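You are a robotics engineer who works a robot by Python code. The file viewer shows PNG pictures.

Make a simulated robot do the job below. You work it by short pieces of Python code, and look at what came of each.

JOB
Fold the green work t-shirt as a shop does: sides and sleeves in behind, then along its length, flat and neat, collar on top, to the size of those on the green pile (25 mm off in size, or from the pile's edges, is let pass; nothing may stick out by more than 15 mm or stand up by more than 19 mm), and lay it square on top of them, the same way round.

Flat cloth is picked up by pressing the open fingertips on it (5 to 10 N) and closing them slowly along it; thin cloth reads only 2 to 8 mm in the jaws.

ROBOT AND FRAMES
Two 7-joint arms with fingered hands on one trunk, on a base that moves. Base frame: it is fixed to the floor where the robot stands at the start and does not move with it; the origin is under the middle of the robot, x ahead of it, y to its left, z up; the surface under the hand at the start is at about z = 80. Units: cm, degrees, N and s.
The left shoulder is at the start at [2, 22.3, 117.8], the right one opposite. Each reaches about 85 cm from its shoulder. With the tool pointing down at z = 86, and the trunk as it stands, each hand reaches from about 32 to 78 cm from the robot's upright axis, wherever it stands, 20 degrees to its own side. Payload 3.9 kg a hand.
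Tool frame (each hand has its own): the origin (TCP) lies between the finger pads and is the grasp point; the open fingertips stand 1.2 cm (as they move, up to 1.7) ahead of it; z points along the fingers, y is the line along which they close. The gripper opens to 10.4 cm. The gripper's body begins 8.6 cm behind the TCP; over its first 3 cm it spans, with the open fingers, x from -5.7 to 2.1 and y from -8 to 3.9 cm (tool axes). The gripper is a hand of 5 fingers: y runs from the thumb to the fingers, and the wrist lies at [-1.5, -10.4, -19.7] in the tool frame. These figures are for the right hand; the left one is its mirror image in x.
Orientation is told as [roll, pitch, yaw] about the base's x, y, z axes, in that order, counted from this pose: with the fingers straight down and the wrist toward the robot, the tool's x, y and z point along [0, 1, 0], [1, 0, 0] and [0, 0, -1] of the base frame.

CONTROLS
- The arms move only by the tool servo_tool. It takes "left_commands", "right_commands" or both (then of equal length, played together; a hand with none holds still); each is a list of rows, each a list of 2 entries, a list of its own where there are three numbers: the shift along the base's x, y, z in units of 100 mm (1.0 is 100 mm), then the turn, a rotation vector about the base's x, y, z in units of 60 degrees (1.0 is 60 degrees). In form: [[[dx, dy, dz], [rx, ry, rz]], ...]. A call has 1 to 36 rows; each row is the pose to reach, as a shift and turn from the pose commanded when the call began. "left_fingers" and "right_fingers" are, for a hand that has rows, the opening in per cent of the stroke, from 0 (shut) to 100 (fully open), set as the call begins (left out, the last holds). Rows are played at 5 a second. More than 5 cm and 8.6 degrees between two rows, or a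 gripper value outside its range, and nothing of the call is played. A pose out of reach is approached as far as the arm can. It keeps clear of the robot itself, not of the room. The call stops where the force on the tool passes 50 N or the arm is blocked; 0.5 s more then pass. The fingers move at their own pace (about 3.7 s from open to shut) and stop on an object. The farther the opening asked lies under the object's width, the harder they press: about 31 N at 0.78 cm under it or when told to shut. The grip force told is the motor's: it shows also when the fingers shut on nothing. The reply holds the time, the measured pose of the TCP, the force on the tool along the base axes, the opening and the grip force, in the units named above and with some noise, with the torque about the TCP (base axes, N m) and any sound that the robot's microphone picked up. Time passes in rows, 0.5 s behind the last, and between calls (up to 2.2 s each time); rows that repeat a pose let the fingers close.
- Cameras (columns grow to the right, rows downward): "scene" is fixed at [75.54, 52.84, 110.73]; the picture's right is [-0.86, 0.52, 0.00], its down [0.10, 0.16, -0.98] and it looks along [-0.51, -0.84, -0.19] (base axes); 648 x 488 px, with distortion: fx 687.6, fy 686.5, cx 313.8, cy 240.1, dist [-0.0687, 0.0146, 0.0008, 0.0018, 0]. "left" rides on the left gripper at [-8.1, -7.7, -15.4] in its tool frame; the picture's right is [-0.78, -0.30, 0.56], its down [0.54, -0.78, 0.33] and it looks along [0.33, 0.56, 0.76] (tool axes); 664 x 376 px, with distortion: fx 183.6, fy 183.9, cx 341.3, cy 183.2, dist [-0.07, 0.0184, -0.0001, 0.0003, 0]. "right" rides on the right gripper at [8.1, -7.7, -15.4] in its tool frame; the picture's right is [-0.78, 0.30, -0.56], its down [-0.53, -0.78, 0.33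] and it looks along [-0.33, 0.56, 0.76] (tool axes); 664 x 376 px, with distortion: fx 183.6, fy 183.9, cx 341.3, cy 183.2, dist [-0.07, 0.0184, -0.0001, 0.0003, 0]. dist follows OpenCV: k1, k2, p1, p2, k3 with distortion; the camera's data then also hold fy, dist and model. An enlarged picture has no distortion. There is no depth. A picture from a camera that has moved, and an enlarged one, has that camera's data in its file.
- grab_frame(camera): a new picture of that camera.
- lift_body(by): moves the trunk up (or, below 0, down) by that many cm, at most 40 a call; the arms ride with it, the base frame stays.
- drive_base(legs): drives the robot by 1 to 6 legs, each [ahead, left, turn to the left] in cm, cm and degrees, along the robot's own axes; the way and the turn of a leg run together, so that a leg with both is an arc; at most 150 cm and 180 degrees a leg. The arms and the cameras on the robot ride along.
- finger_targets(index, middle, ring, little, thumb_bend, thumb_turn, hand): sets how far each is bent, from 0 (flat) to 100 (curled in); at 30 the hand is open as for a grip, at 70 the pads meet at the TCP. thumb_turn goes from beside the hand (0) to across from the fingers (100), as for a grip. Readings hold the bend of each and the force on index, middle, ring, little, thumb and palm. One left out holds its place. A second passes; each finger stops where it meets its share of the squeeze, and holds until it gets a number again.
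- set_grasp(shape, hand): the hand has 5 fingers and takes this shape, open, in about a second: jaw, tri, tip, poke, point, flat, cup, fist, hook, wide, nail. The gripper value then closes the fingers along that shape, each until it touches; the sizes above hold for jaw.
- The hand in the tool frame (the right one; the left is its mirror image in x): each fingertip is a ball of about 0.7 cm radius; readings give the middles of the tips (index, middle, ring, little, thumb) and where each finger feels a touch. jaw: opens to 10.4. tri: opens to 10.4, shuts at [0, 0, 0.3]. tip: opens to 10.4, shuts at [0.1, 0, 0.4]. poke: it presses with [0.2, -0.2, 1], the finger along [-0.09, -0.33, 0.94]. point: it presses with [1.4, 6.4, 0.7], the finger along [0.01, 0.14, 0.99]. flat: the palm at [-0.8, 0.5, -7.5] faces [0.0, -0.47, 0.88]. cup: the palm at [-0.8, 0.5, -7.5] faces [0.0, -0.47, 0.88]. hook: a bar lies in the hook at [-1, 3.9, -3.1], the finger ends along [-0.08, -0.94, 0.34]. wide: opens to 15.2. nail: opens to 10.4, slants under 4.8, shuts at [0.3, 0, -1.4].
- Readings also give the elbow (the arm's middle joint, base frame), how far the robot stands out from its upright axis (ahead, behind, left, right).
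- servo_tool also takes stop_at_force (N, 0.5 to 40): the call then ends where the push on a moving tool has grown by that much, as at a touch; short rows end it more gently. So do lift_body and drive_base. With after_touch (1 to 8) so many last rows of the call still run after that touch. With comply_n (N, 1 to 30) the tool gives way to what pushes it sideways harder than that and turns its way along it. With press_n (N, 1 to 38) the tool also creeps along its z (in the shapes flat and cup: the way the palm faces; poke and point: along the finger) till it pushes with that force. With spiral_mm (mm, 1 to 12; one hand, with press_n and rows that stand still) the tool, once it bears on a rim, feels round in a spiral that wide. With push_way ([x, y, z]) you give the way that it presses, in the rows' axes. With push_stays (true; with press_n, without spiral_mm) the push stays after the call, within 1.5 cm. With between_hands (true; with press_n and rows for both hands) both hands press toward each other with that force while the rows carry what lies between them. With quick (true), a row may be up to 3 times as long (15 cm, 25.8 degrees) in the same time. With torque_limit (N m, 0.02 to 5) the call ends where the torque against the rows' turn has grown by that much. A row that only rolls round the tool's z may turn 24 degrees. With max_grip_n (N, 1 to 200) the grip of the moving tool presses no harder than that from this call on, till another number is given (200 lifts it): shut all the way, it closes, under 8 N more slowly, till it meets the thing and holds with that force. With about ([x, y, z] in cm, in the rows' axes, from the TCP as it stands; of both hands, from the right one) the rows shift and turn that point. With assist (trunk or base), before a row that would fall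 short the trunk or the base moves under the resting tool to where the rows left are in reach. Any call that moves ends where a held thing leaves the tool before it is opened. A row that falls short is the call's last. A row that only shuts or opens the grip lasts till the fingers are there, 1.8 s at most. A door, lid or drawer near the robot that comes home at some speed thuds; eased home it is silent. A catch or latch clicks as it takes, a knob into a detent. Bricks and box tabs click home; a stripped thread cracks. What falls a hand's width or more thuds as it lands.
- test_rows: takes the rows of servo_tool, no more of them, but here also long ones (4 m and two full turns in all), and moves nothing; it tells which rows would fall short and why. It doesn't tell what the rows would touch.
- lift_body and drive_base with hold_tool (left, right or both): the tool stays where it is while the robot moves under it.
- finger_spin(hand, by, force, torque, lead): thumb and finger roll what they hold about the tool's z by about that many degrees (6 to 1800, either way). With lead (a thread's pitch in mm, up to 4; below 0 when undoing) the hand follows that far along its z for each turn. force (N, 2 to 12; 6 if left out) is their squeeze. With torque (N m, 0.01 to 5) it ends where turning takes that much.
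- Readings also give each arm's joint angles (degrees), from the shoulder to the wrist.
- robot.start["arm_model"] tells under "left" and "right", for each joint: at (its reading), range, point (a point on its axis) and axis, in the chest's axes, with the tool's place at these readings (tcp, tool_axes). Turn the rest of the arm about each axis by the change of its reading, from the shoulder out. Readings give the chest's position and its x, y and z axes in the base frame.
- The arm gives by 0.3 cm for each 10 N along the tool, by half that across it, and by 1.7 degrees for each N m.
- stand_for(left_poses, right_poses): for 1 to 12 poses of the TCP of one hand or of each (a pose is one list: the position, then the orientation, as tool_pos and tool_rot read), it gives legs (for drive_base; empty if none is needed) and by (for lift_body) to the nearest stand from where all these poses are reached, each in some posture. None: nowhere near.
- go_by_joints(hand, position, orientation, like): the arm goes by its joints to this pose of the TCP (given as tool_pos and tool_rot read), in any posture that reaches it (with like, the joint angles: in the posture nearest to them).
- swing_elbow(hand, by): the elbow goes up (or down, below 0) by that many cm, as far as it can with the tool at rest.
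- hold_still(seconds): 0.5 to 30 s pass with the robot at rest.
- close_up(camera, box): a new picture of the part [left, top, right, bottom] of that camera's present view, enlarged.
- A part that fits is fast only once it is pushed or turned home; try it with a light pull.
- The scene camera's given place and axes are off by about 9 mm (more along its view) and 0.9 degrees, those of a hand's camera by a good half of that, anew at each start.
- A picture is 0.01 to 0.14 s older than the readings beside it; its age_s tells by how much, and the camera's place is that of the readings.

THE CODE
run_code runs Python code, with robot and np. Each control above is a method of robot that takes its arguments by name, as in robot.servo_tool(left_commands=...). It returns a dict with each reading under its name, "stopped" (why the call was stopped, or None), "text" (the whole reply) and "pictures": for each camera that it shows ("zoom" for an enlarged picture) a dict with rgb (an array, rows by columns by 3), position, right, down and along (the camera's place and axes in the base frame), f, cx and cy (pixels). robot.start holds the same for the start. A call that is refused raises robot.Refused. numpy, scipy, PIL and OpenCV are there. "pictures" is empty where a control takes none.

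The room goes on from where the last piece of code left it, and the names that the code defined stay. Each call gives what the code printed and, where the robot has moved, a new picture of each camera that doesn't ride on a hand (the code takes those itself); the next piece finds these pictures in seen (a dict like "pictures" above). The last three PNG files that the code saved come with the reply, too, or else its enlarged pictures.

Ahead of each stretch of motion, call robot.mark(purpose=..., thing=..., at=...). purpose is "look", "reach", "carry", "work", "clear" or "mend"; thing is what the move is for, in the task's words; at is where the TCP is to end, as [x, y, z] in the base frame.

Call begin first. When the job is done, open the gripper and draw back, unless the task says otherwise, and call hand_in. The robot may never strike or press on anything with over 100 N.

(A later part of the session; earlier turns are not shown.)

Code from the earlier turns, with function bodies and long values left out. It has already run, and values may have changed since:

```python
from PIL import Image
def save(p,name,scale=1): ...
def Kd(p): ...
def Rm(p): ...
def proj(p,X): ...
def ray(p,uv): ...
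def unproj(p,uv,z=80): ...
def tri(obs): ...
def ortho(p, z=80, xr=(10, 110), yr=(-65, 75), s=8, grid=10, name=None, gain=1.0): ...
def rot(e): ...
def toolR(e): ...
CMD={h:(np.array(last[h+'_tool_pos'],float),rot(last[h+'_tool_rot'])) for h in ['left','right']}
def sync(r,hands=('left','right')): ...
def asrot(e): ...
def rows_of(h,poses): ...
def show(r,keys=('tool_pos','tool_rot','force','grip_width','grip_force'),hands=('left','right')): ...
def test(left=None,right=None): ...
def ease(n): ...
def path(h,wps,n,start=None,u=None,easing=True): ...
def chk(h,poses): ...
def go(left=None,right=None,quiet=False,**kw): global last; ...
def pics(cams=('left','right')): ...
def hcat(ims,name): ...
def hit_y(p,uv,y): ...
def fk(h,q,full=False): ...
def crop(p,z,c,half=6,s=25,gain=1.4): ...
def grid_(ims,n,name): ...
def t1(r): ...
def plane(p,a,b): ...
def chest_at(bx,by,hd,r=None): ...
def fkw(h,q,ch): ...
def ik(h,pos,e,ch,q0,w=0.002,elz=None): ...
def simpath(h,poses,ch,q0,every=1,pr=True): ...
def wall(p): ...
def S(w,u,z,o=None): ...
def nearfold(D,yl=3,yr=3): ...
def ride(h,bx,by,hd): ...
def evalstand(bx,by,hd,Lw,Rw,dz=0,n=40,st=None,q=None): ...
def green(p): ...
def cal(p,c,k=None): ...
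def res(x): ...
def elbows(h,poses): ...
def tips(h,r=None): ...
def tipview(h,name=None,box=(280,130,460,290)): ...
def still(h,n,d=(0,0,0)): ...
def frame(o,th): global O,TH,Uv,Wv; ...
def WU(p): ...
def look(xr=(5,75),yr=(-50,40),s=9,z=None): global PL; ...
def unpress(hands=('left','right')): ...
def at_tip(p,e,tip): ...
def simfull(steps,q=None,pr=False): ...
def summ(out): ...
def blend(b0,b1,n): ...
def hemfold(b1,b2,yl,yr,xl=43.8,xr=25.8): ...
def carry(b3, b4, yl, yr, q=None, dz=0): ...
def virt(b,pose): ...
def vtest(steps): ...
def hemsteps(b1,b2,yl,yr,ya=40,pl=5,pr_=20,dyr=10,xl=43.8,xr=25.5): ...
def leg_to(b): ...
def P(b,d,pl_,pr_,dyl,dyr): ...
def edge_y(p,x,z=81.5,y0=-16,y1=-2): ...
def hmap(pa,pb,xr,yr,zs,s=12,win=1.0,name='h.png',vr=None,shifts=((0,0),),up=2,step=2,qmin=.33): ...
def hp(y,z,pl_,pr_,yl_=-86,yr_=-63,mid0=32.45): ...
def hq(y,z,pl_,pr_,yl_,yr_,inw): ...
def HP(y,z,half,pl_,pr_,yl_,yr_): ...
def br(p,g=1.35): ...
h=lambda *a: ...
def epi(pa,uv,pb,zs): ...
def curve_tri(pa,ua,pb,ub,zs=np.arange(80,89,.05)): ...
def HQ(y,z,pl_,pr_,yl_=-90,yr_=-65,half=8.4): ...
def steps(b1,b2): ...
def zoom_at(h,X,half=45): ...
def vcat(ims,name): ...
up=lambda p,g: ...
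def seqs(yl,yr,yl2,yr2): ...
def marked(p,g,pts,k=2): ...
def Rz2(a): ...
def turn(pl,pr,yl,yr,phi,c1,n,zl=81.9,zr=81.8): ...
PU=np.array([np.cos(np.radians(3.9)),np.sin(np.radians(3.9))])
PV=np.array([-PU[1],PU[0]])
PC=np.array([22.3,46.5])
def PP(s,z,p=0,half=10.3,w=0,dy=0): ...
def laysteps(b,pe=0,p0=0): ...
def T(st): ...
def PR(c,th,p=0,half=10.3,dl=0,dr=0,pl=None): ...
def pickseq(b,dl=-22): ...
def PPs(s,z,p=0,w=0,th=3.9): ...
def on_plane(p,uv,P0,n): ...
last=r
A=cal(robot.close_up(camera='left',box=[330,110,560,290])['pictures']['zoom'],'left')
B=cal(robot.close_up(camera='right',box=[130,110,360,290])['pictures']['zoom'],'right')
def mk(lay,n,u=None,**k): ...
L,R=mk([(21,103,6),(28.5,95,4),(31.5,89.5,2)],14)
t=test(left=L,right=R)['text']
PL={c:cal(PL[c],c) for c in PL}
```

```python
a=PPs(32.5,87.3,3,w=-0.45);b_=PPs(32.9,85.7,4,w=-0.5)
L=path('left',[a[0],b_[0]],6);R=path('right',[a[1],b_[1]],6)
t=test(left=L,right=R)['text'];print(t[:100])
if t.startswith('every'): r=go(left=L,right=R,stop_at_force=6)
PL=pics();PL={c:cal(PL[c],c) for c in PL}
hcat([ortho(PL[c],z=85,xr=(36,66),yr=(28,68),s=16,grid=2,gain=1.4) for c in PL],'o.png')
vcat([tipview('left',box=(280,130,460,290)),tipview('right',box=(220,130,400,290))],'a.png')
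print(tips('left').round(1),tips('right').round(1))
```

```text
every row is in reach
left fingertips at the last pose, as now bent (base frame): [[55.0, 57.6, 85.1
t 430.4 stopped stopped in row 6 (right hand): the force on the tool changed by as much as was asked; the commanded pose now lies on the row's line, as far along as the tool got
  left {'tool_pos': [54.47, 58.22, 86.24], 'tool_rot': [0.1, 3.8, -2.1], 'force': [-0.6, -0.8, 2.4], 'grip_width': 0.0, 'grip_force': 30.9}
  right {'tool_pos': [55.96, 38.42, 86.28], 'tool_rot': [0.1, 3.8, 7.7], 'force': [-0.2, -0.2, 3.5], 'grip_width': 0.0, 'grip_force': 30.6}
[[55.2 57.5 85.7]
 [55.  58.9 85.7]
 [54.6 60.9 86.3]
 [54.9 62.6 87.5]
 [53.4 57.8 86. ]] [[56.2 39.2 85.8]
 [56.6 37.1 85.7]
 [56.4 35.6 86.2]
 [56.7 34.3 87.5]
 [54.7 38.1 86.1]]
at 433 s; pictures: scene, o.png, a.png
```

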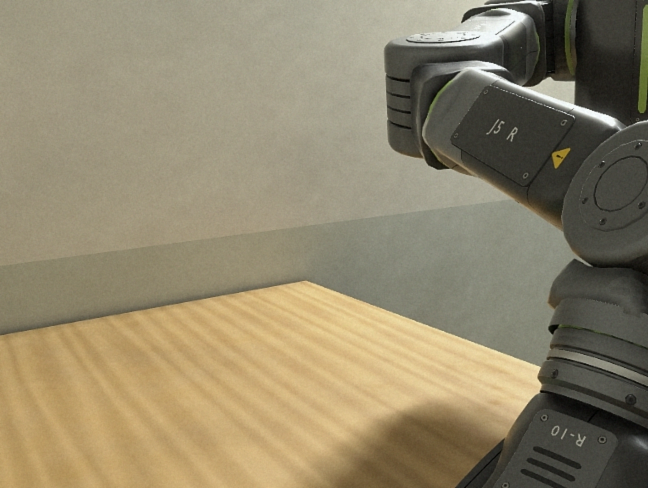

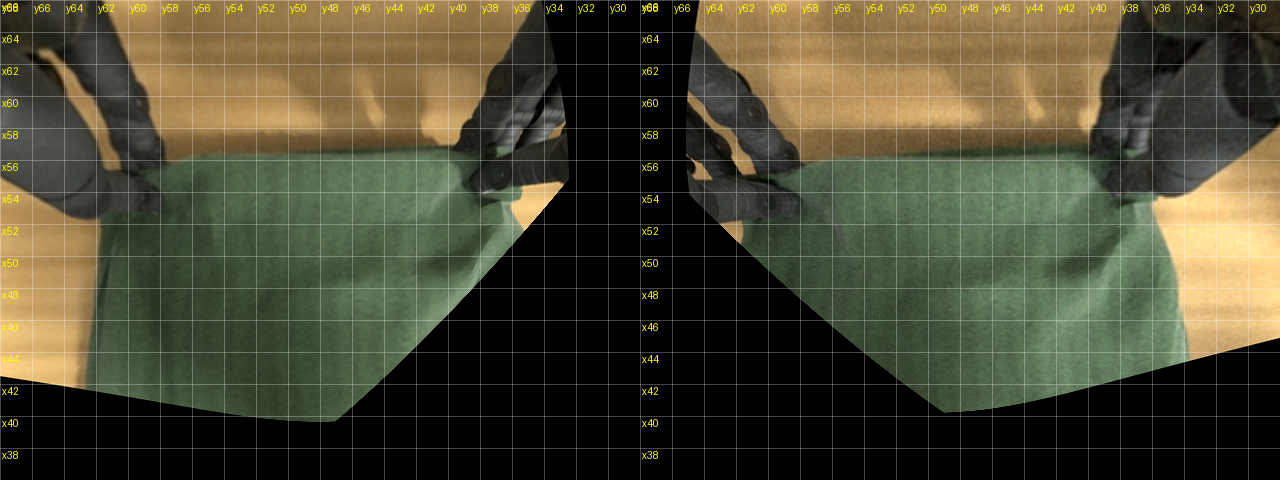

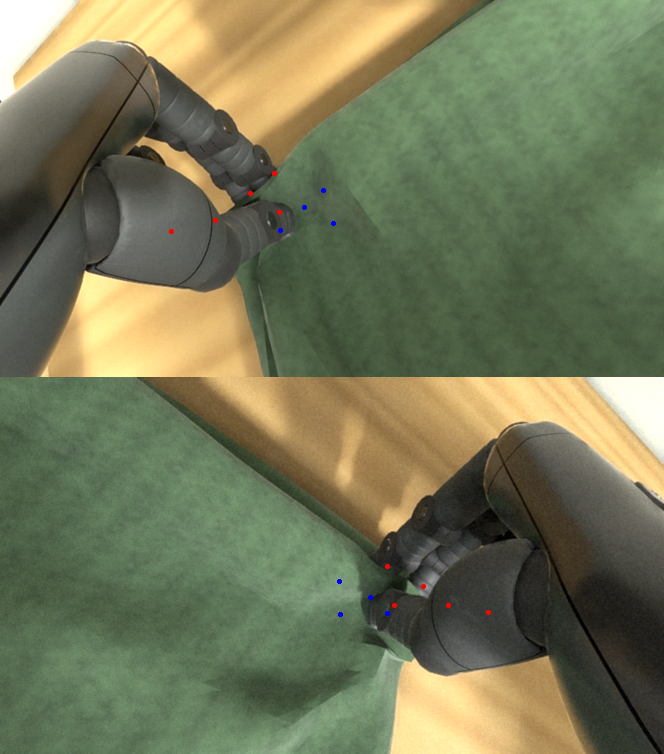

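```python
robot.mark(purpose='clear',thing='folded t-shirt on the pile',at=[37,67,100])
d=np.r_[1.7*PU,0.3]
r=go(left=still('left',6,d),right=still('right',6,d),left_fingers=30,right_fingers=30,quiet=True)
def PW(s,w,z): return np.r_[PC+s*PU+w*PV,z]
L=path('left',[(CMD['left'][0]+[0.3,0,4],CMD['left'][1]),(PW(17,19,100),[0,0,-12])],14);R=path('right',[(CMD['right'][0]+[0.3,0,4],CMD['right'][1]),(PW(17,-19,100),[0,0,20])],14)
t=test(left=L,right=R)['text'];print(t[:200])
if t.startswith('every'): r=go(left=L,right=R,left_fingers=60,right_fingers=60)
PL=pics();PL={c:cal(PL[c],c) for c in PL};vcat([br(PL[c],1.3).resize((1162,658),Image.LANCZOS) for c in PL],'g.png')
hcat([ortho(PL[c],z=85,xr=(14,64),yr=(26,68),s=15,grid=5,gain=1.3) for c in PL],'o.png')
```

```text
every row is in reach
left fingertips at the last pose, as now bent (base frame): [[40.0, 65.6, 99.5], [40.4, 67.2, 99.5], [40.7, 68.8, 99.9], [41.2, 70.2, 101.1], [35.6, 67.1, 99.7]]
right fingertips
t 439.5 stopped None
  left {'tool_pos': [37.89, 66.64, 99.94], 'tool_rot': [-0.1, 0.0, -11.7], 'force': [-0.2, -0.1, -0.1], 'grip_width': 5.94, 'grip_force': 0.0}
  right {'tool_pos': [40.4, 28.64, 99.86], 'tool_rot': [-0.4, -0.1, 20.4], 'force': [0.3, -0.7, 0.3], 'grip_width': 6.15, 'grip_force': 0.1}
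at 440 s; pictures: scene, g.png, o.png
```

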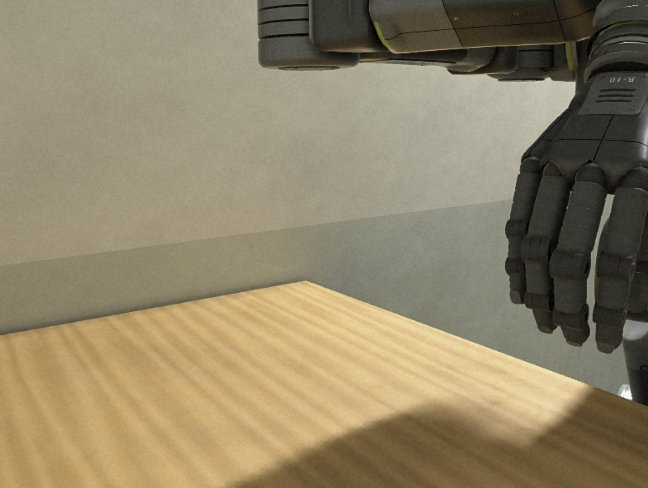

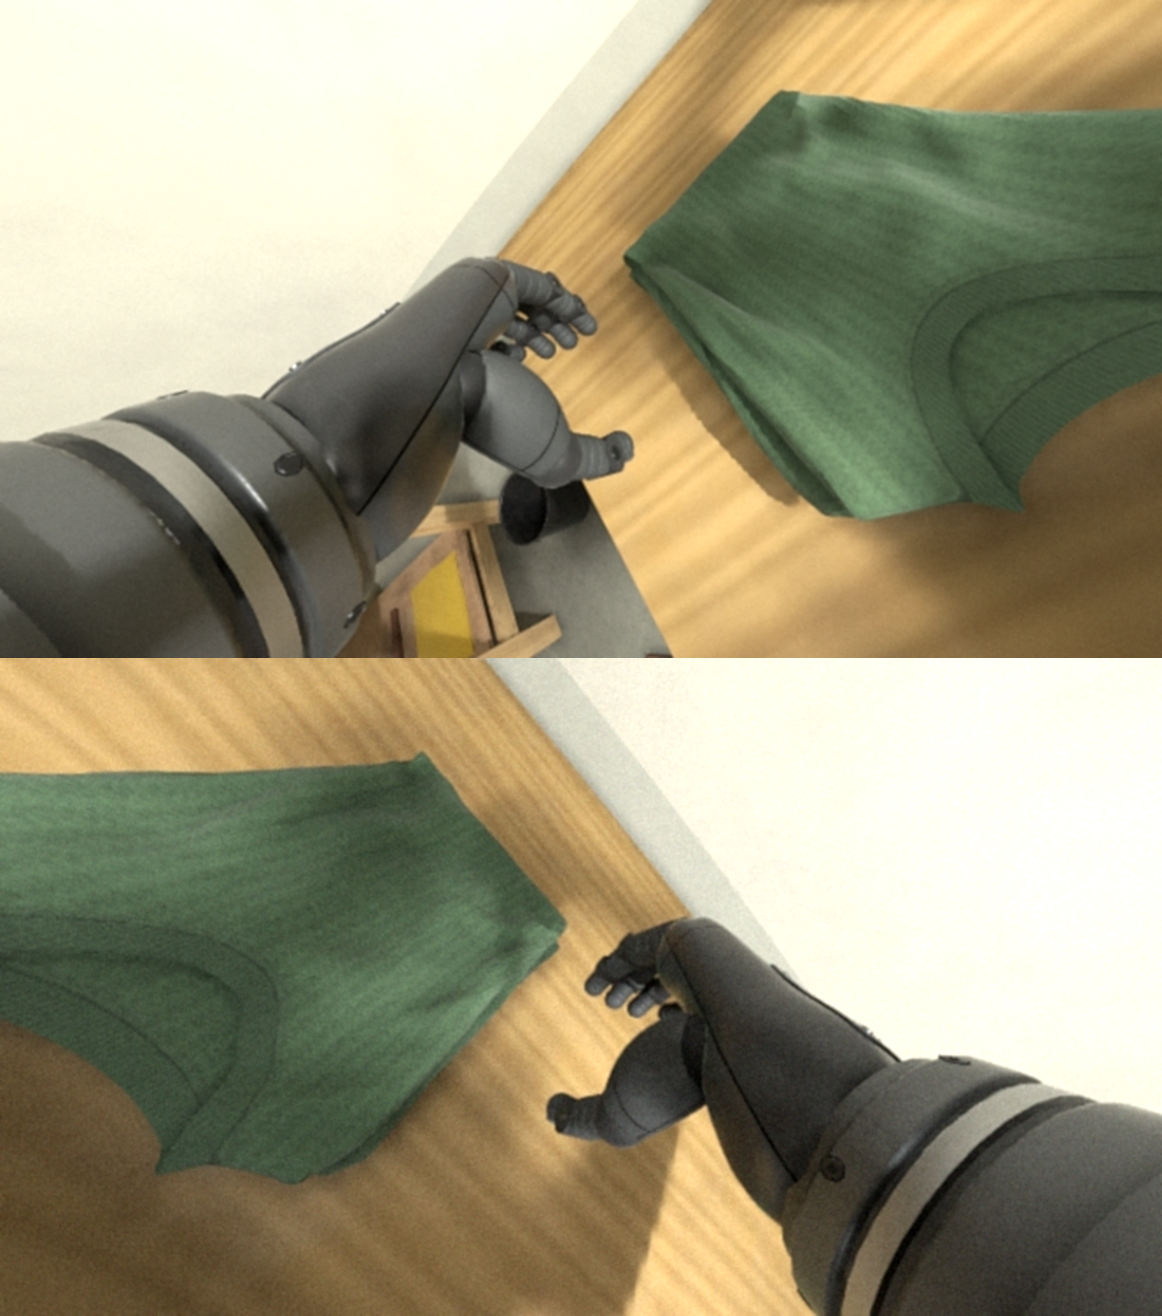

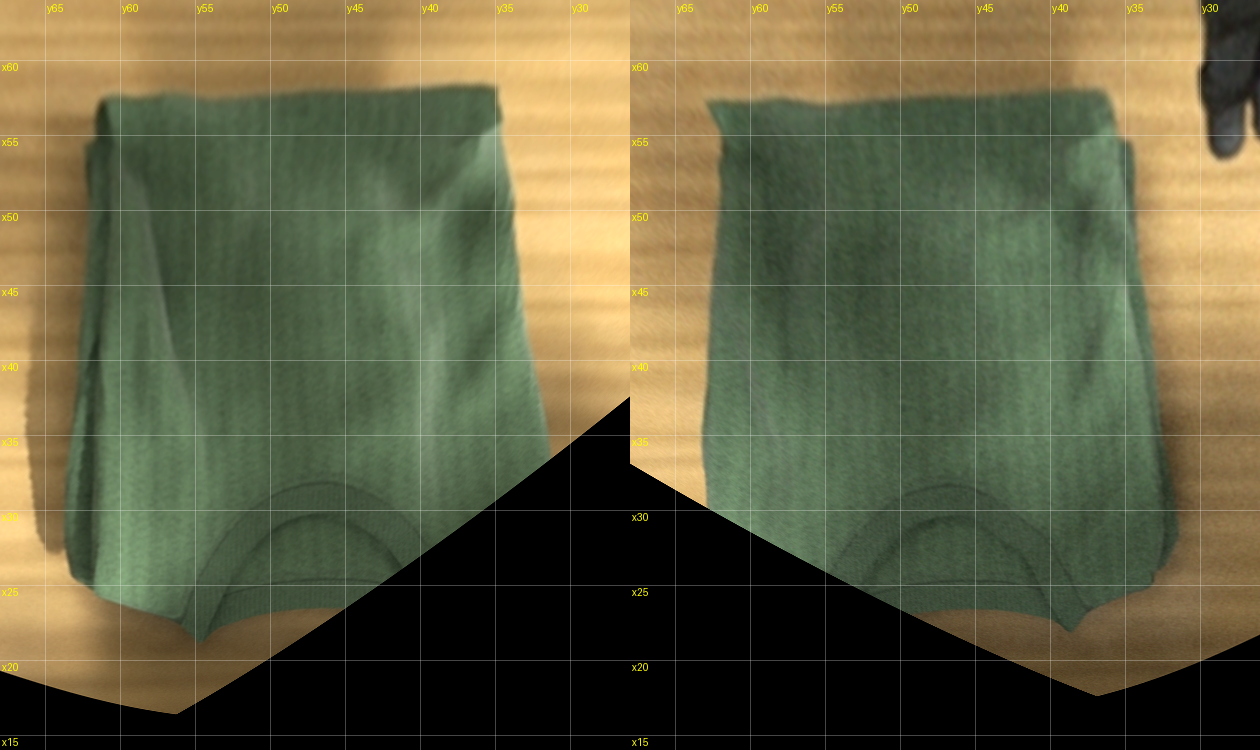

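```python
A=cal(robot.close_up(camera='left',box=[340,40,664,310])['pictures']['zoom'],'left')
B=cal(robot.close_up(camera='right',box=[0,40,335,310])['pictures']['zoom'],'right')
Z,Q=hmap(A,B,(19,61),(29,66),np.arange(82.5,90,.15),s=8,win=1.6,up=2,vr=(83,89))
A=cal(robot.close_up(camera='left',box=[340,130,600,310])['pictures']['zoom'],'left')
B=cal(robot.close_up(camera='right',box=[80,130,340,310])['pictures']['zoom'],'right')
br(A,1.8).resize((1328,754),Image.LANCZOS).save('a.png');br(B,1.9).resize((1328,754),Image.LANCZOS).save('b.png')
```

```text
at 440 s; pictures: h.png, a.png, b.png
```

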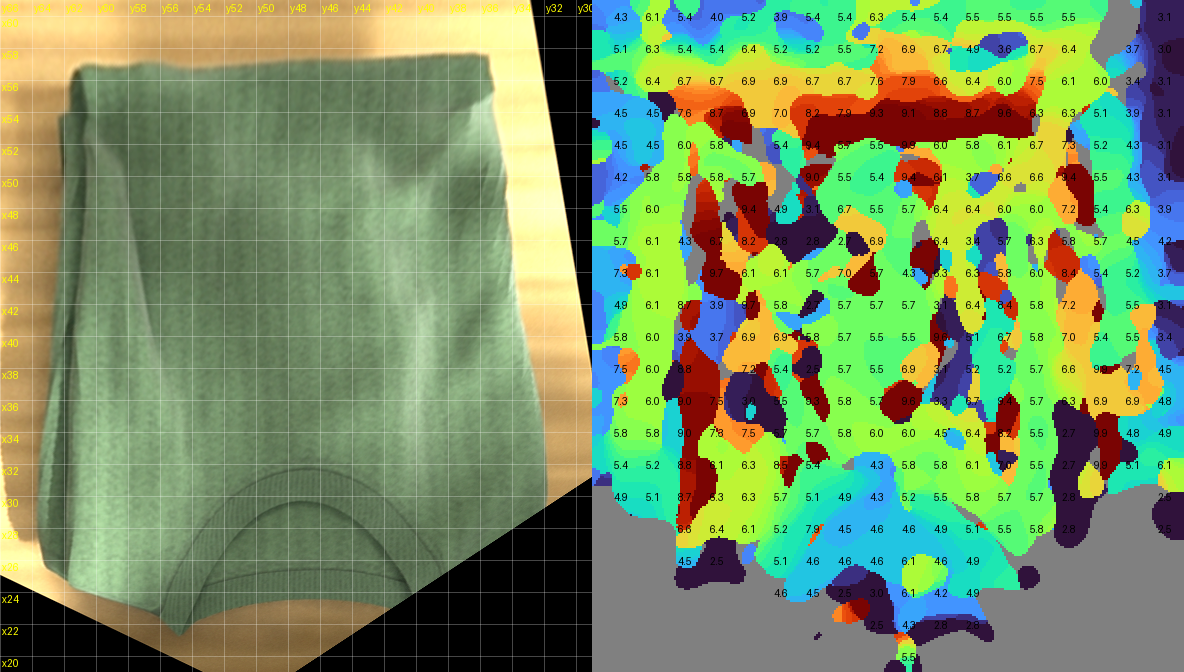

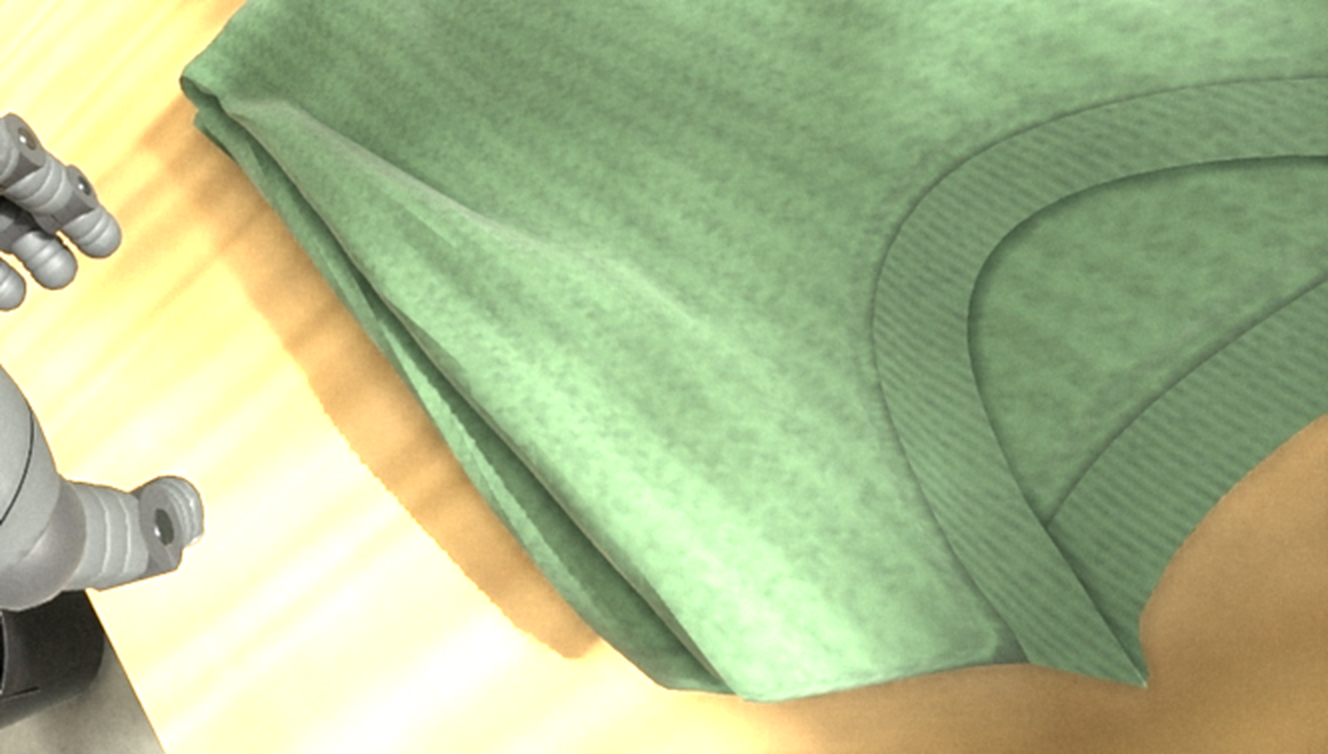

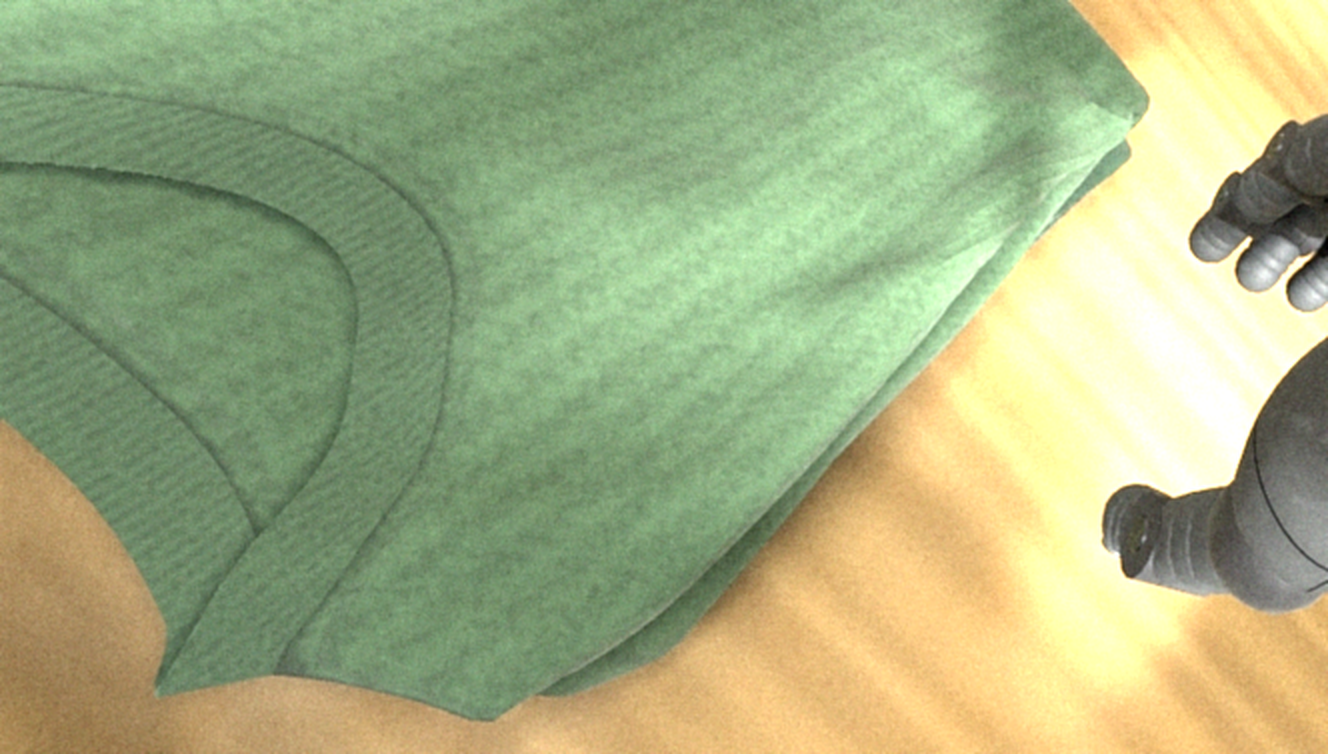

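```python
print(last['clock'],last['left_tool_pos'],last['right_tool_pos'],last['robot x, y, heading'])
tipL=(-0.6,10.6,-1.9);tipR=(0.6,10.6,-1.9)
for yw in (-25,-40,-55):
    e=[0,-18,yw]
    a=at_tip((30,66,92),e,tipL);b_=at_tip((30,64,85),e,tipL);c_=at_tip((30,53.5,85),e,tipL);d_=at_tip((20,54,86),e,tipL)
    L=path('left',[a,b_,c_,d_],30)
    print('L',yw,test(left=L)['text'].split('\nleft fingertips')[0][:260]);o=elbows('left',L);print('   wrist',o[15][2][5].round(1))
for yw in (30,45,60):
    e=[0,-18,yw]
    a=at_tip((31,28,92),e,tipR);b_=at_tip((31,31,85),e,tipR);c_=at_tip((31,38,85),e,tipR);d_=at_tip((22,37,86),e,tipR)
    R=path('right',[a,b_,c_,d_],30)
    print('R',yw,test(right=R)['text'].split('\nright fingertips')[0][:260]);o=elbows('right',R);print('   wrist',o[15][2][5].round(1))
```

```text
439.5 [37.89, 66.64, 99.94] [40.4, 28.64, 99.86] [-1.19, 11.2, 22.0]
L -25 every row is in reach
left err 0.00 min wall 118.8 min elbow z 112.9 end elbow [-25.4  60.  114.7] q [ -62.   76.   25.  105.  151.  -30. -103.]
   wrist [ 7.8 77.5 96.3]
L -40 every row is in reach
left err 0.01 min wall 121.6 min elbow z 109.8 end elbow [-18.9  63.4 116.8] q [   4.   87.  -45.   91.  164.  -45. -117.]
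   wrist [11.8 82.7 96.1]
L -55 left hand would fall short: row 15, 16, 17, 18 (row 15: the arm is stretched; short by 0.6 cm and 1.0 degrees; another posture of the arm reaches the last pose; with assist the robot looks for a place from which the rows are in reach)
left err 0.91 min wall 117.0 min elbow z 107.3 end elbow [-14.8  64.1 113.6] q [  40.   79.  -73.   77.  152.  -63. -115.]
   wrist [16.7 87.1 99.8]
R 30 right hand would fall short: row 15, 16 (row 15: the arm would meet the robot's body; short by 1.5 cm and 1.0 degrees; another posture of the arm reaches the last pose; with assist the robot looks for a place from which the rows are in reach)
right err 0.00 min wall 49.3 min elbow z 104.5 end elbow [ 28.4  12.5 104.5] q [  63.  -19. -126.  109.   15. -115.  129.]
   wrist [ 9.9 13.9 99.8]
R 45 every row is in reach
right err 0.00 min wall 47.6 min elbow z 102.5 end elbow [ 32.6   5.5 102.5] q [  61.   -5. -125.  119.   -2. -104.  112.]
   wrist [14.4  9.  99.4]
R 60 right hand would fall short: row 11, 12, 13 (row 11: joint 4 at its end (1 is at the shoulder); short by 0.7 cm and 2.0 degrees; another posture of the arm reaches the last pose; with assist the robot looks for a place from which the rows are in reach)
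right err 0.55 min wall 37.2 min elbow z 100.5 end elbow [ 34.9  -4.4 100.5] q [  56.   13. -118.  125.  -14.  -83.   91.]
   wrist [ 20.1   5.  101.3]
at 440 s; pictures: scene
```

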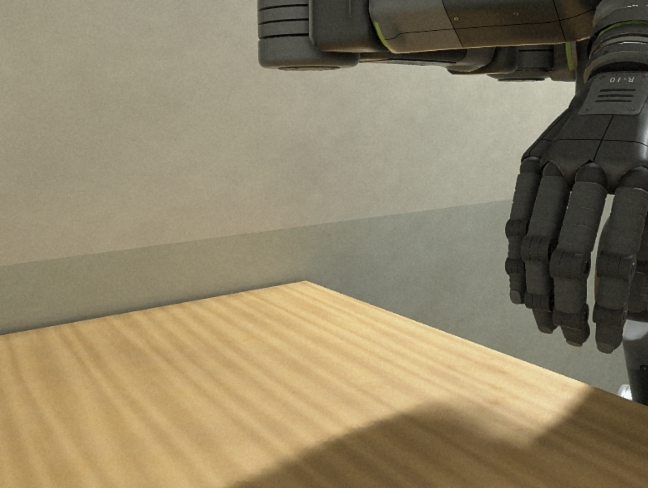

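```python
PL=pics(); PL={c:cal(PL[c],c) for c in PL}
print(PL.keys())
zl=zoom_at('left',(38,50,85),half=130); zr=zoom_at('right',(38,45,85),half=130)
Image.fromarray((zl['rgb']*1.3).clip(0,255).astype(np.uint8)).save('a.png')
Image.fromarray((zr['rgb']*1.3).clip(0,255).astype(np.uint8)).save('b.png')
hcat([ortho(zl,z=85,xr=(14,64),yr=(26,70),s=16,grid=5,gain=1.3),ortho(zr,z=85,xr=(14,64),yr=(26,70),s=16,grid=5,gain=1.3)],'o.png')
print(zl['position'],zr['position'],zl['rgb'].shape)
```

```text
dict_keys(['left', 'right'])
[ 28.58260469  60.43596795 115.06551924] [ 30.4164469   33.67740386 115.40537768] (377, 664, 3)
at 440 s; pictures: a.png, b.png, o.png
```

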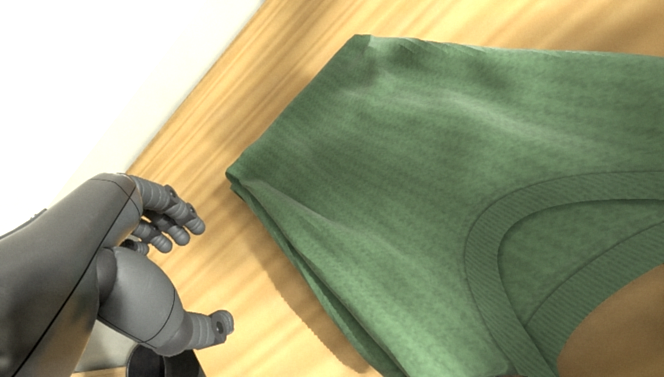

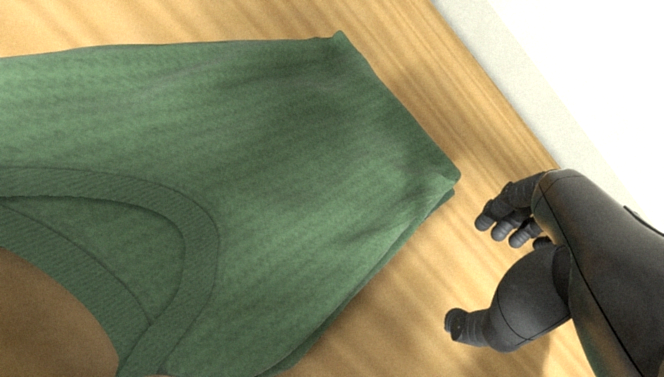

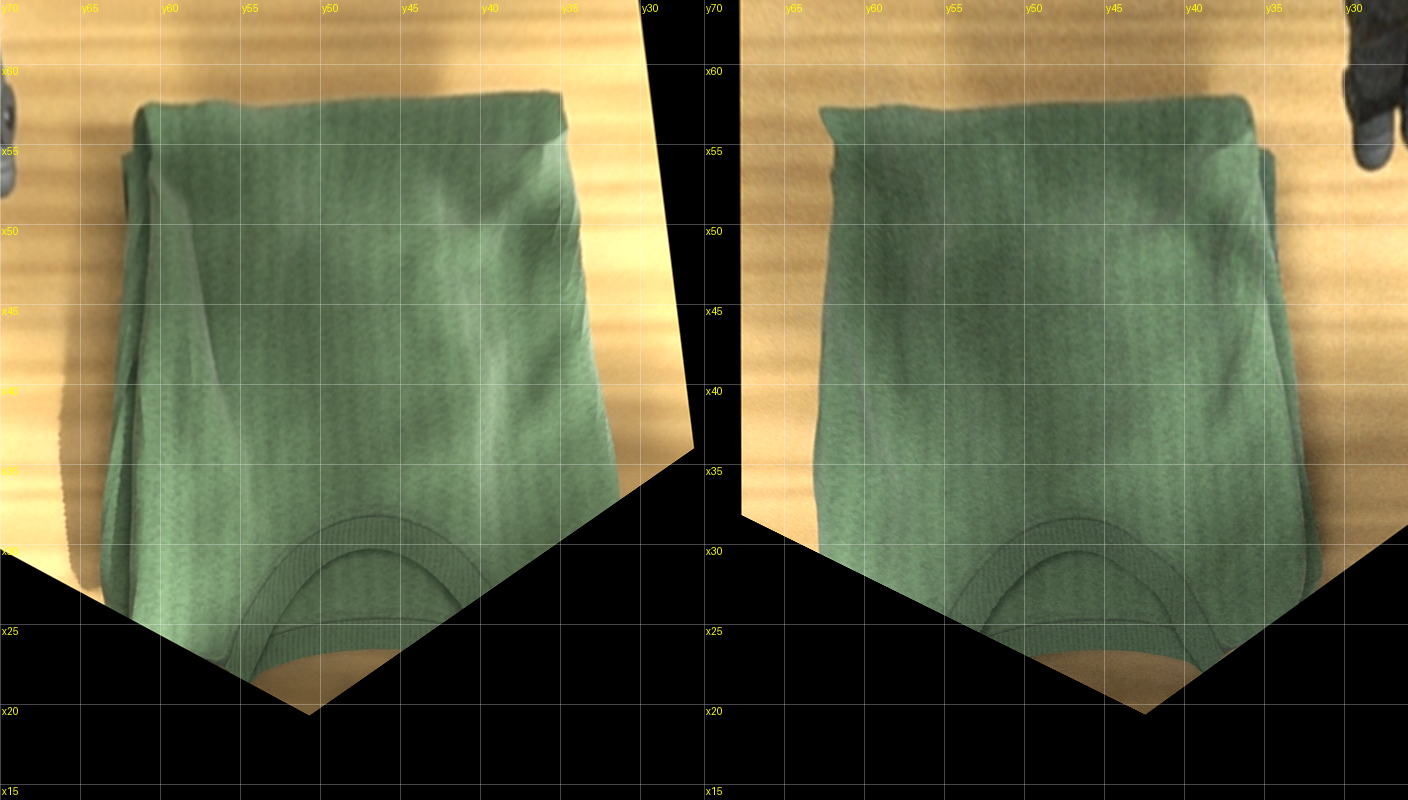

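```python
def sv(p,name,g=1.3,k=2):
    I=Image.fromarray((p['rgb']*g).clip(0,255).astype(np.uint8)); I=I.resize((I.width*k,I.height*k),Image.LANCZOS); I.save(name); return I
sv(PL['left'],'a.png'); sv(PL['right'],'b.png')
hcat([ortho(PL['left'],z=85,xr=(14,64),yr=(26,70),s=16,grid=5,gain=1.3),ortho(PL['right'],z=85,xr=(14,64),yr=(26,70),s=16,grid=5,gain=1.3)],'o.png')
```

```text
at 440 s; pictures: a.png, b.png, o.png
```

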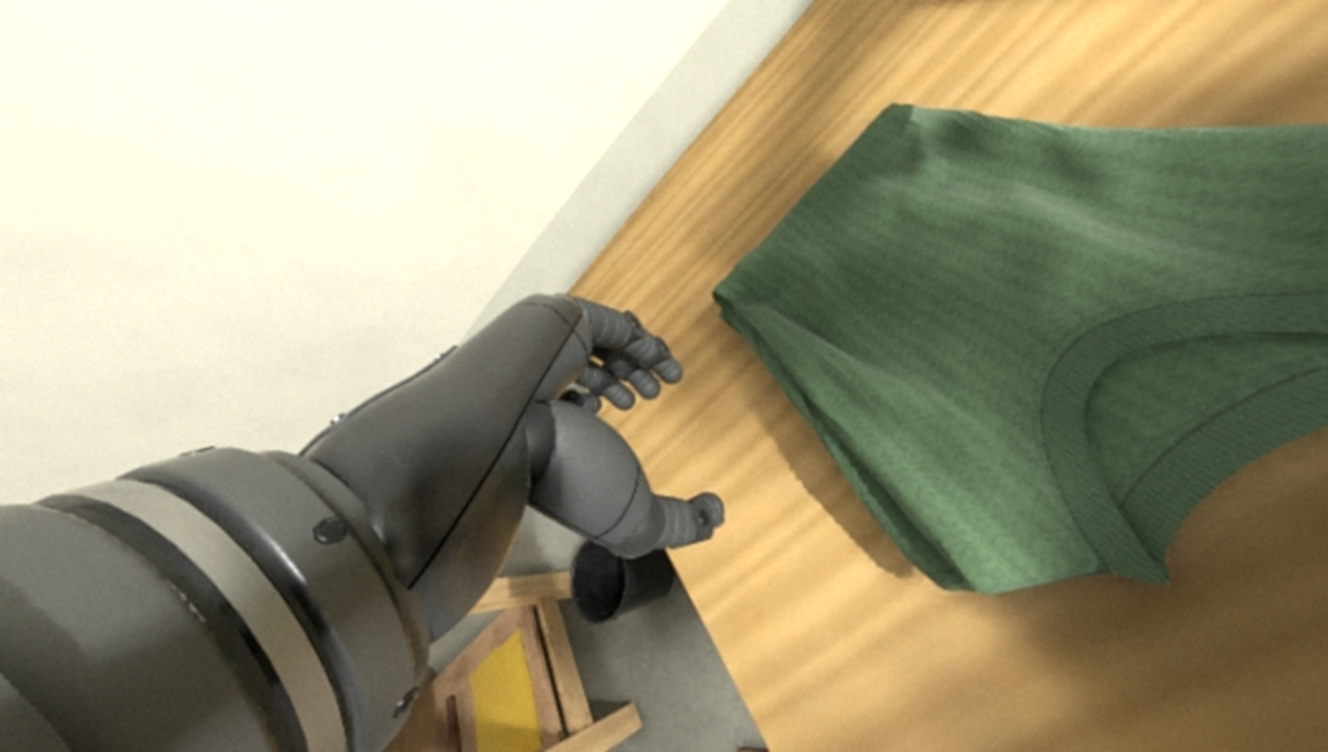

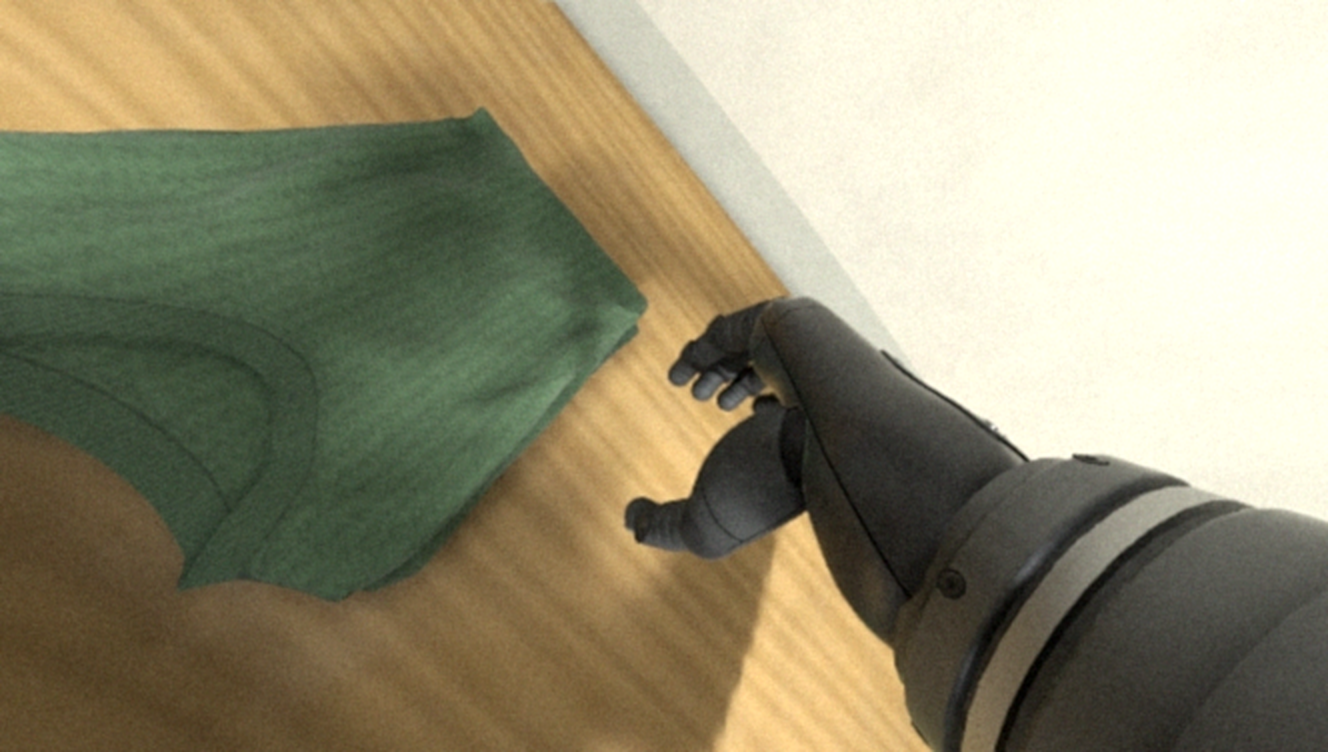

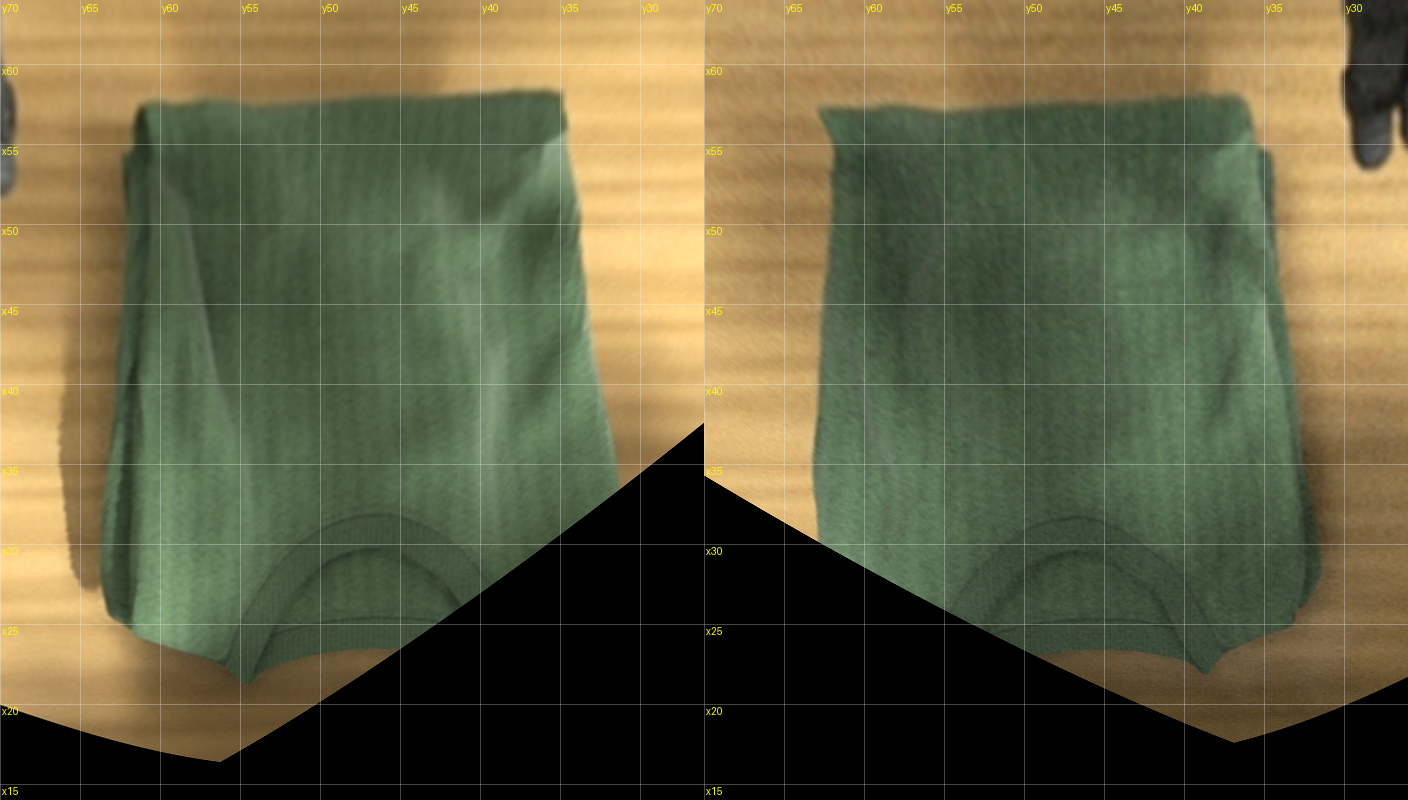

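```python
zl=zoom_at('left',(34,62,85),half=55); zr=zoom_at('right',(33,33,85),half=55)
sv(zl,'a.png',1.4); sv(zr,'b.png',1.6)
print(last['left_joint angles'],last['right_joint angles'],last['chest position'],last['left_elbow'],last['right_elbow'])
print(last.keys())
```

```text
[87.8, 60.5, -84.3, 76.2, 100.6, -57.2, -21.9] [91.6, 18.6, -90.3, 110.2, 52.9, -92.0, 92.7] [-3.27, 10.38, 119.78] [-1.9, 64.5, 118.8] [41.3, -5.0, 119.9]
dict_keys(['stopped', 'text', 'clock', 'left_tool_pos', 'left_tool_rot', 'left_force', 'left_ft_torque', 'left_grip_width', 'left_grip_force', 'left_shape', 'left_bend', 'left_finger forces', 'left_fingertips', 'left_joint angles', 'left_elbow', 'right_tool_pos', 'right_tool_rot', 'right_force', 'right_ft_torque', 'right_grip_width', 'right_grip_force', 'right_shape', 'right_bend', 'right_finger forces', 'right_fingertips', 'right_joint angles', 'right_elbow', "left joints allow a turn about the tool's z of", "right joints allow a turn about the tool's z of", 'trunk travel left (down, up)', 'robot x, y, heading', 'stands out', 'chest position', 'chest axes', 'stops so far', 'pictures'])
at 440 s; pictures: a.png, b.png
```

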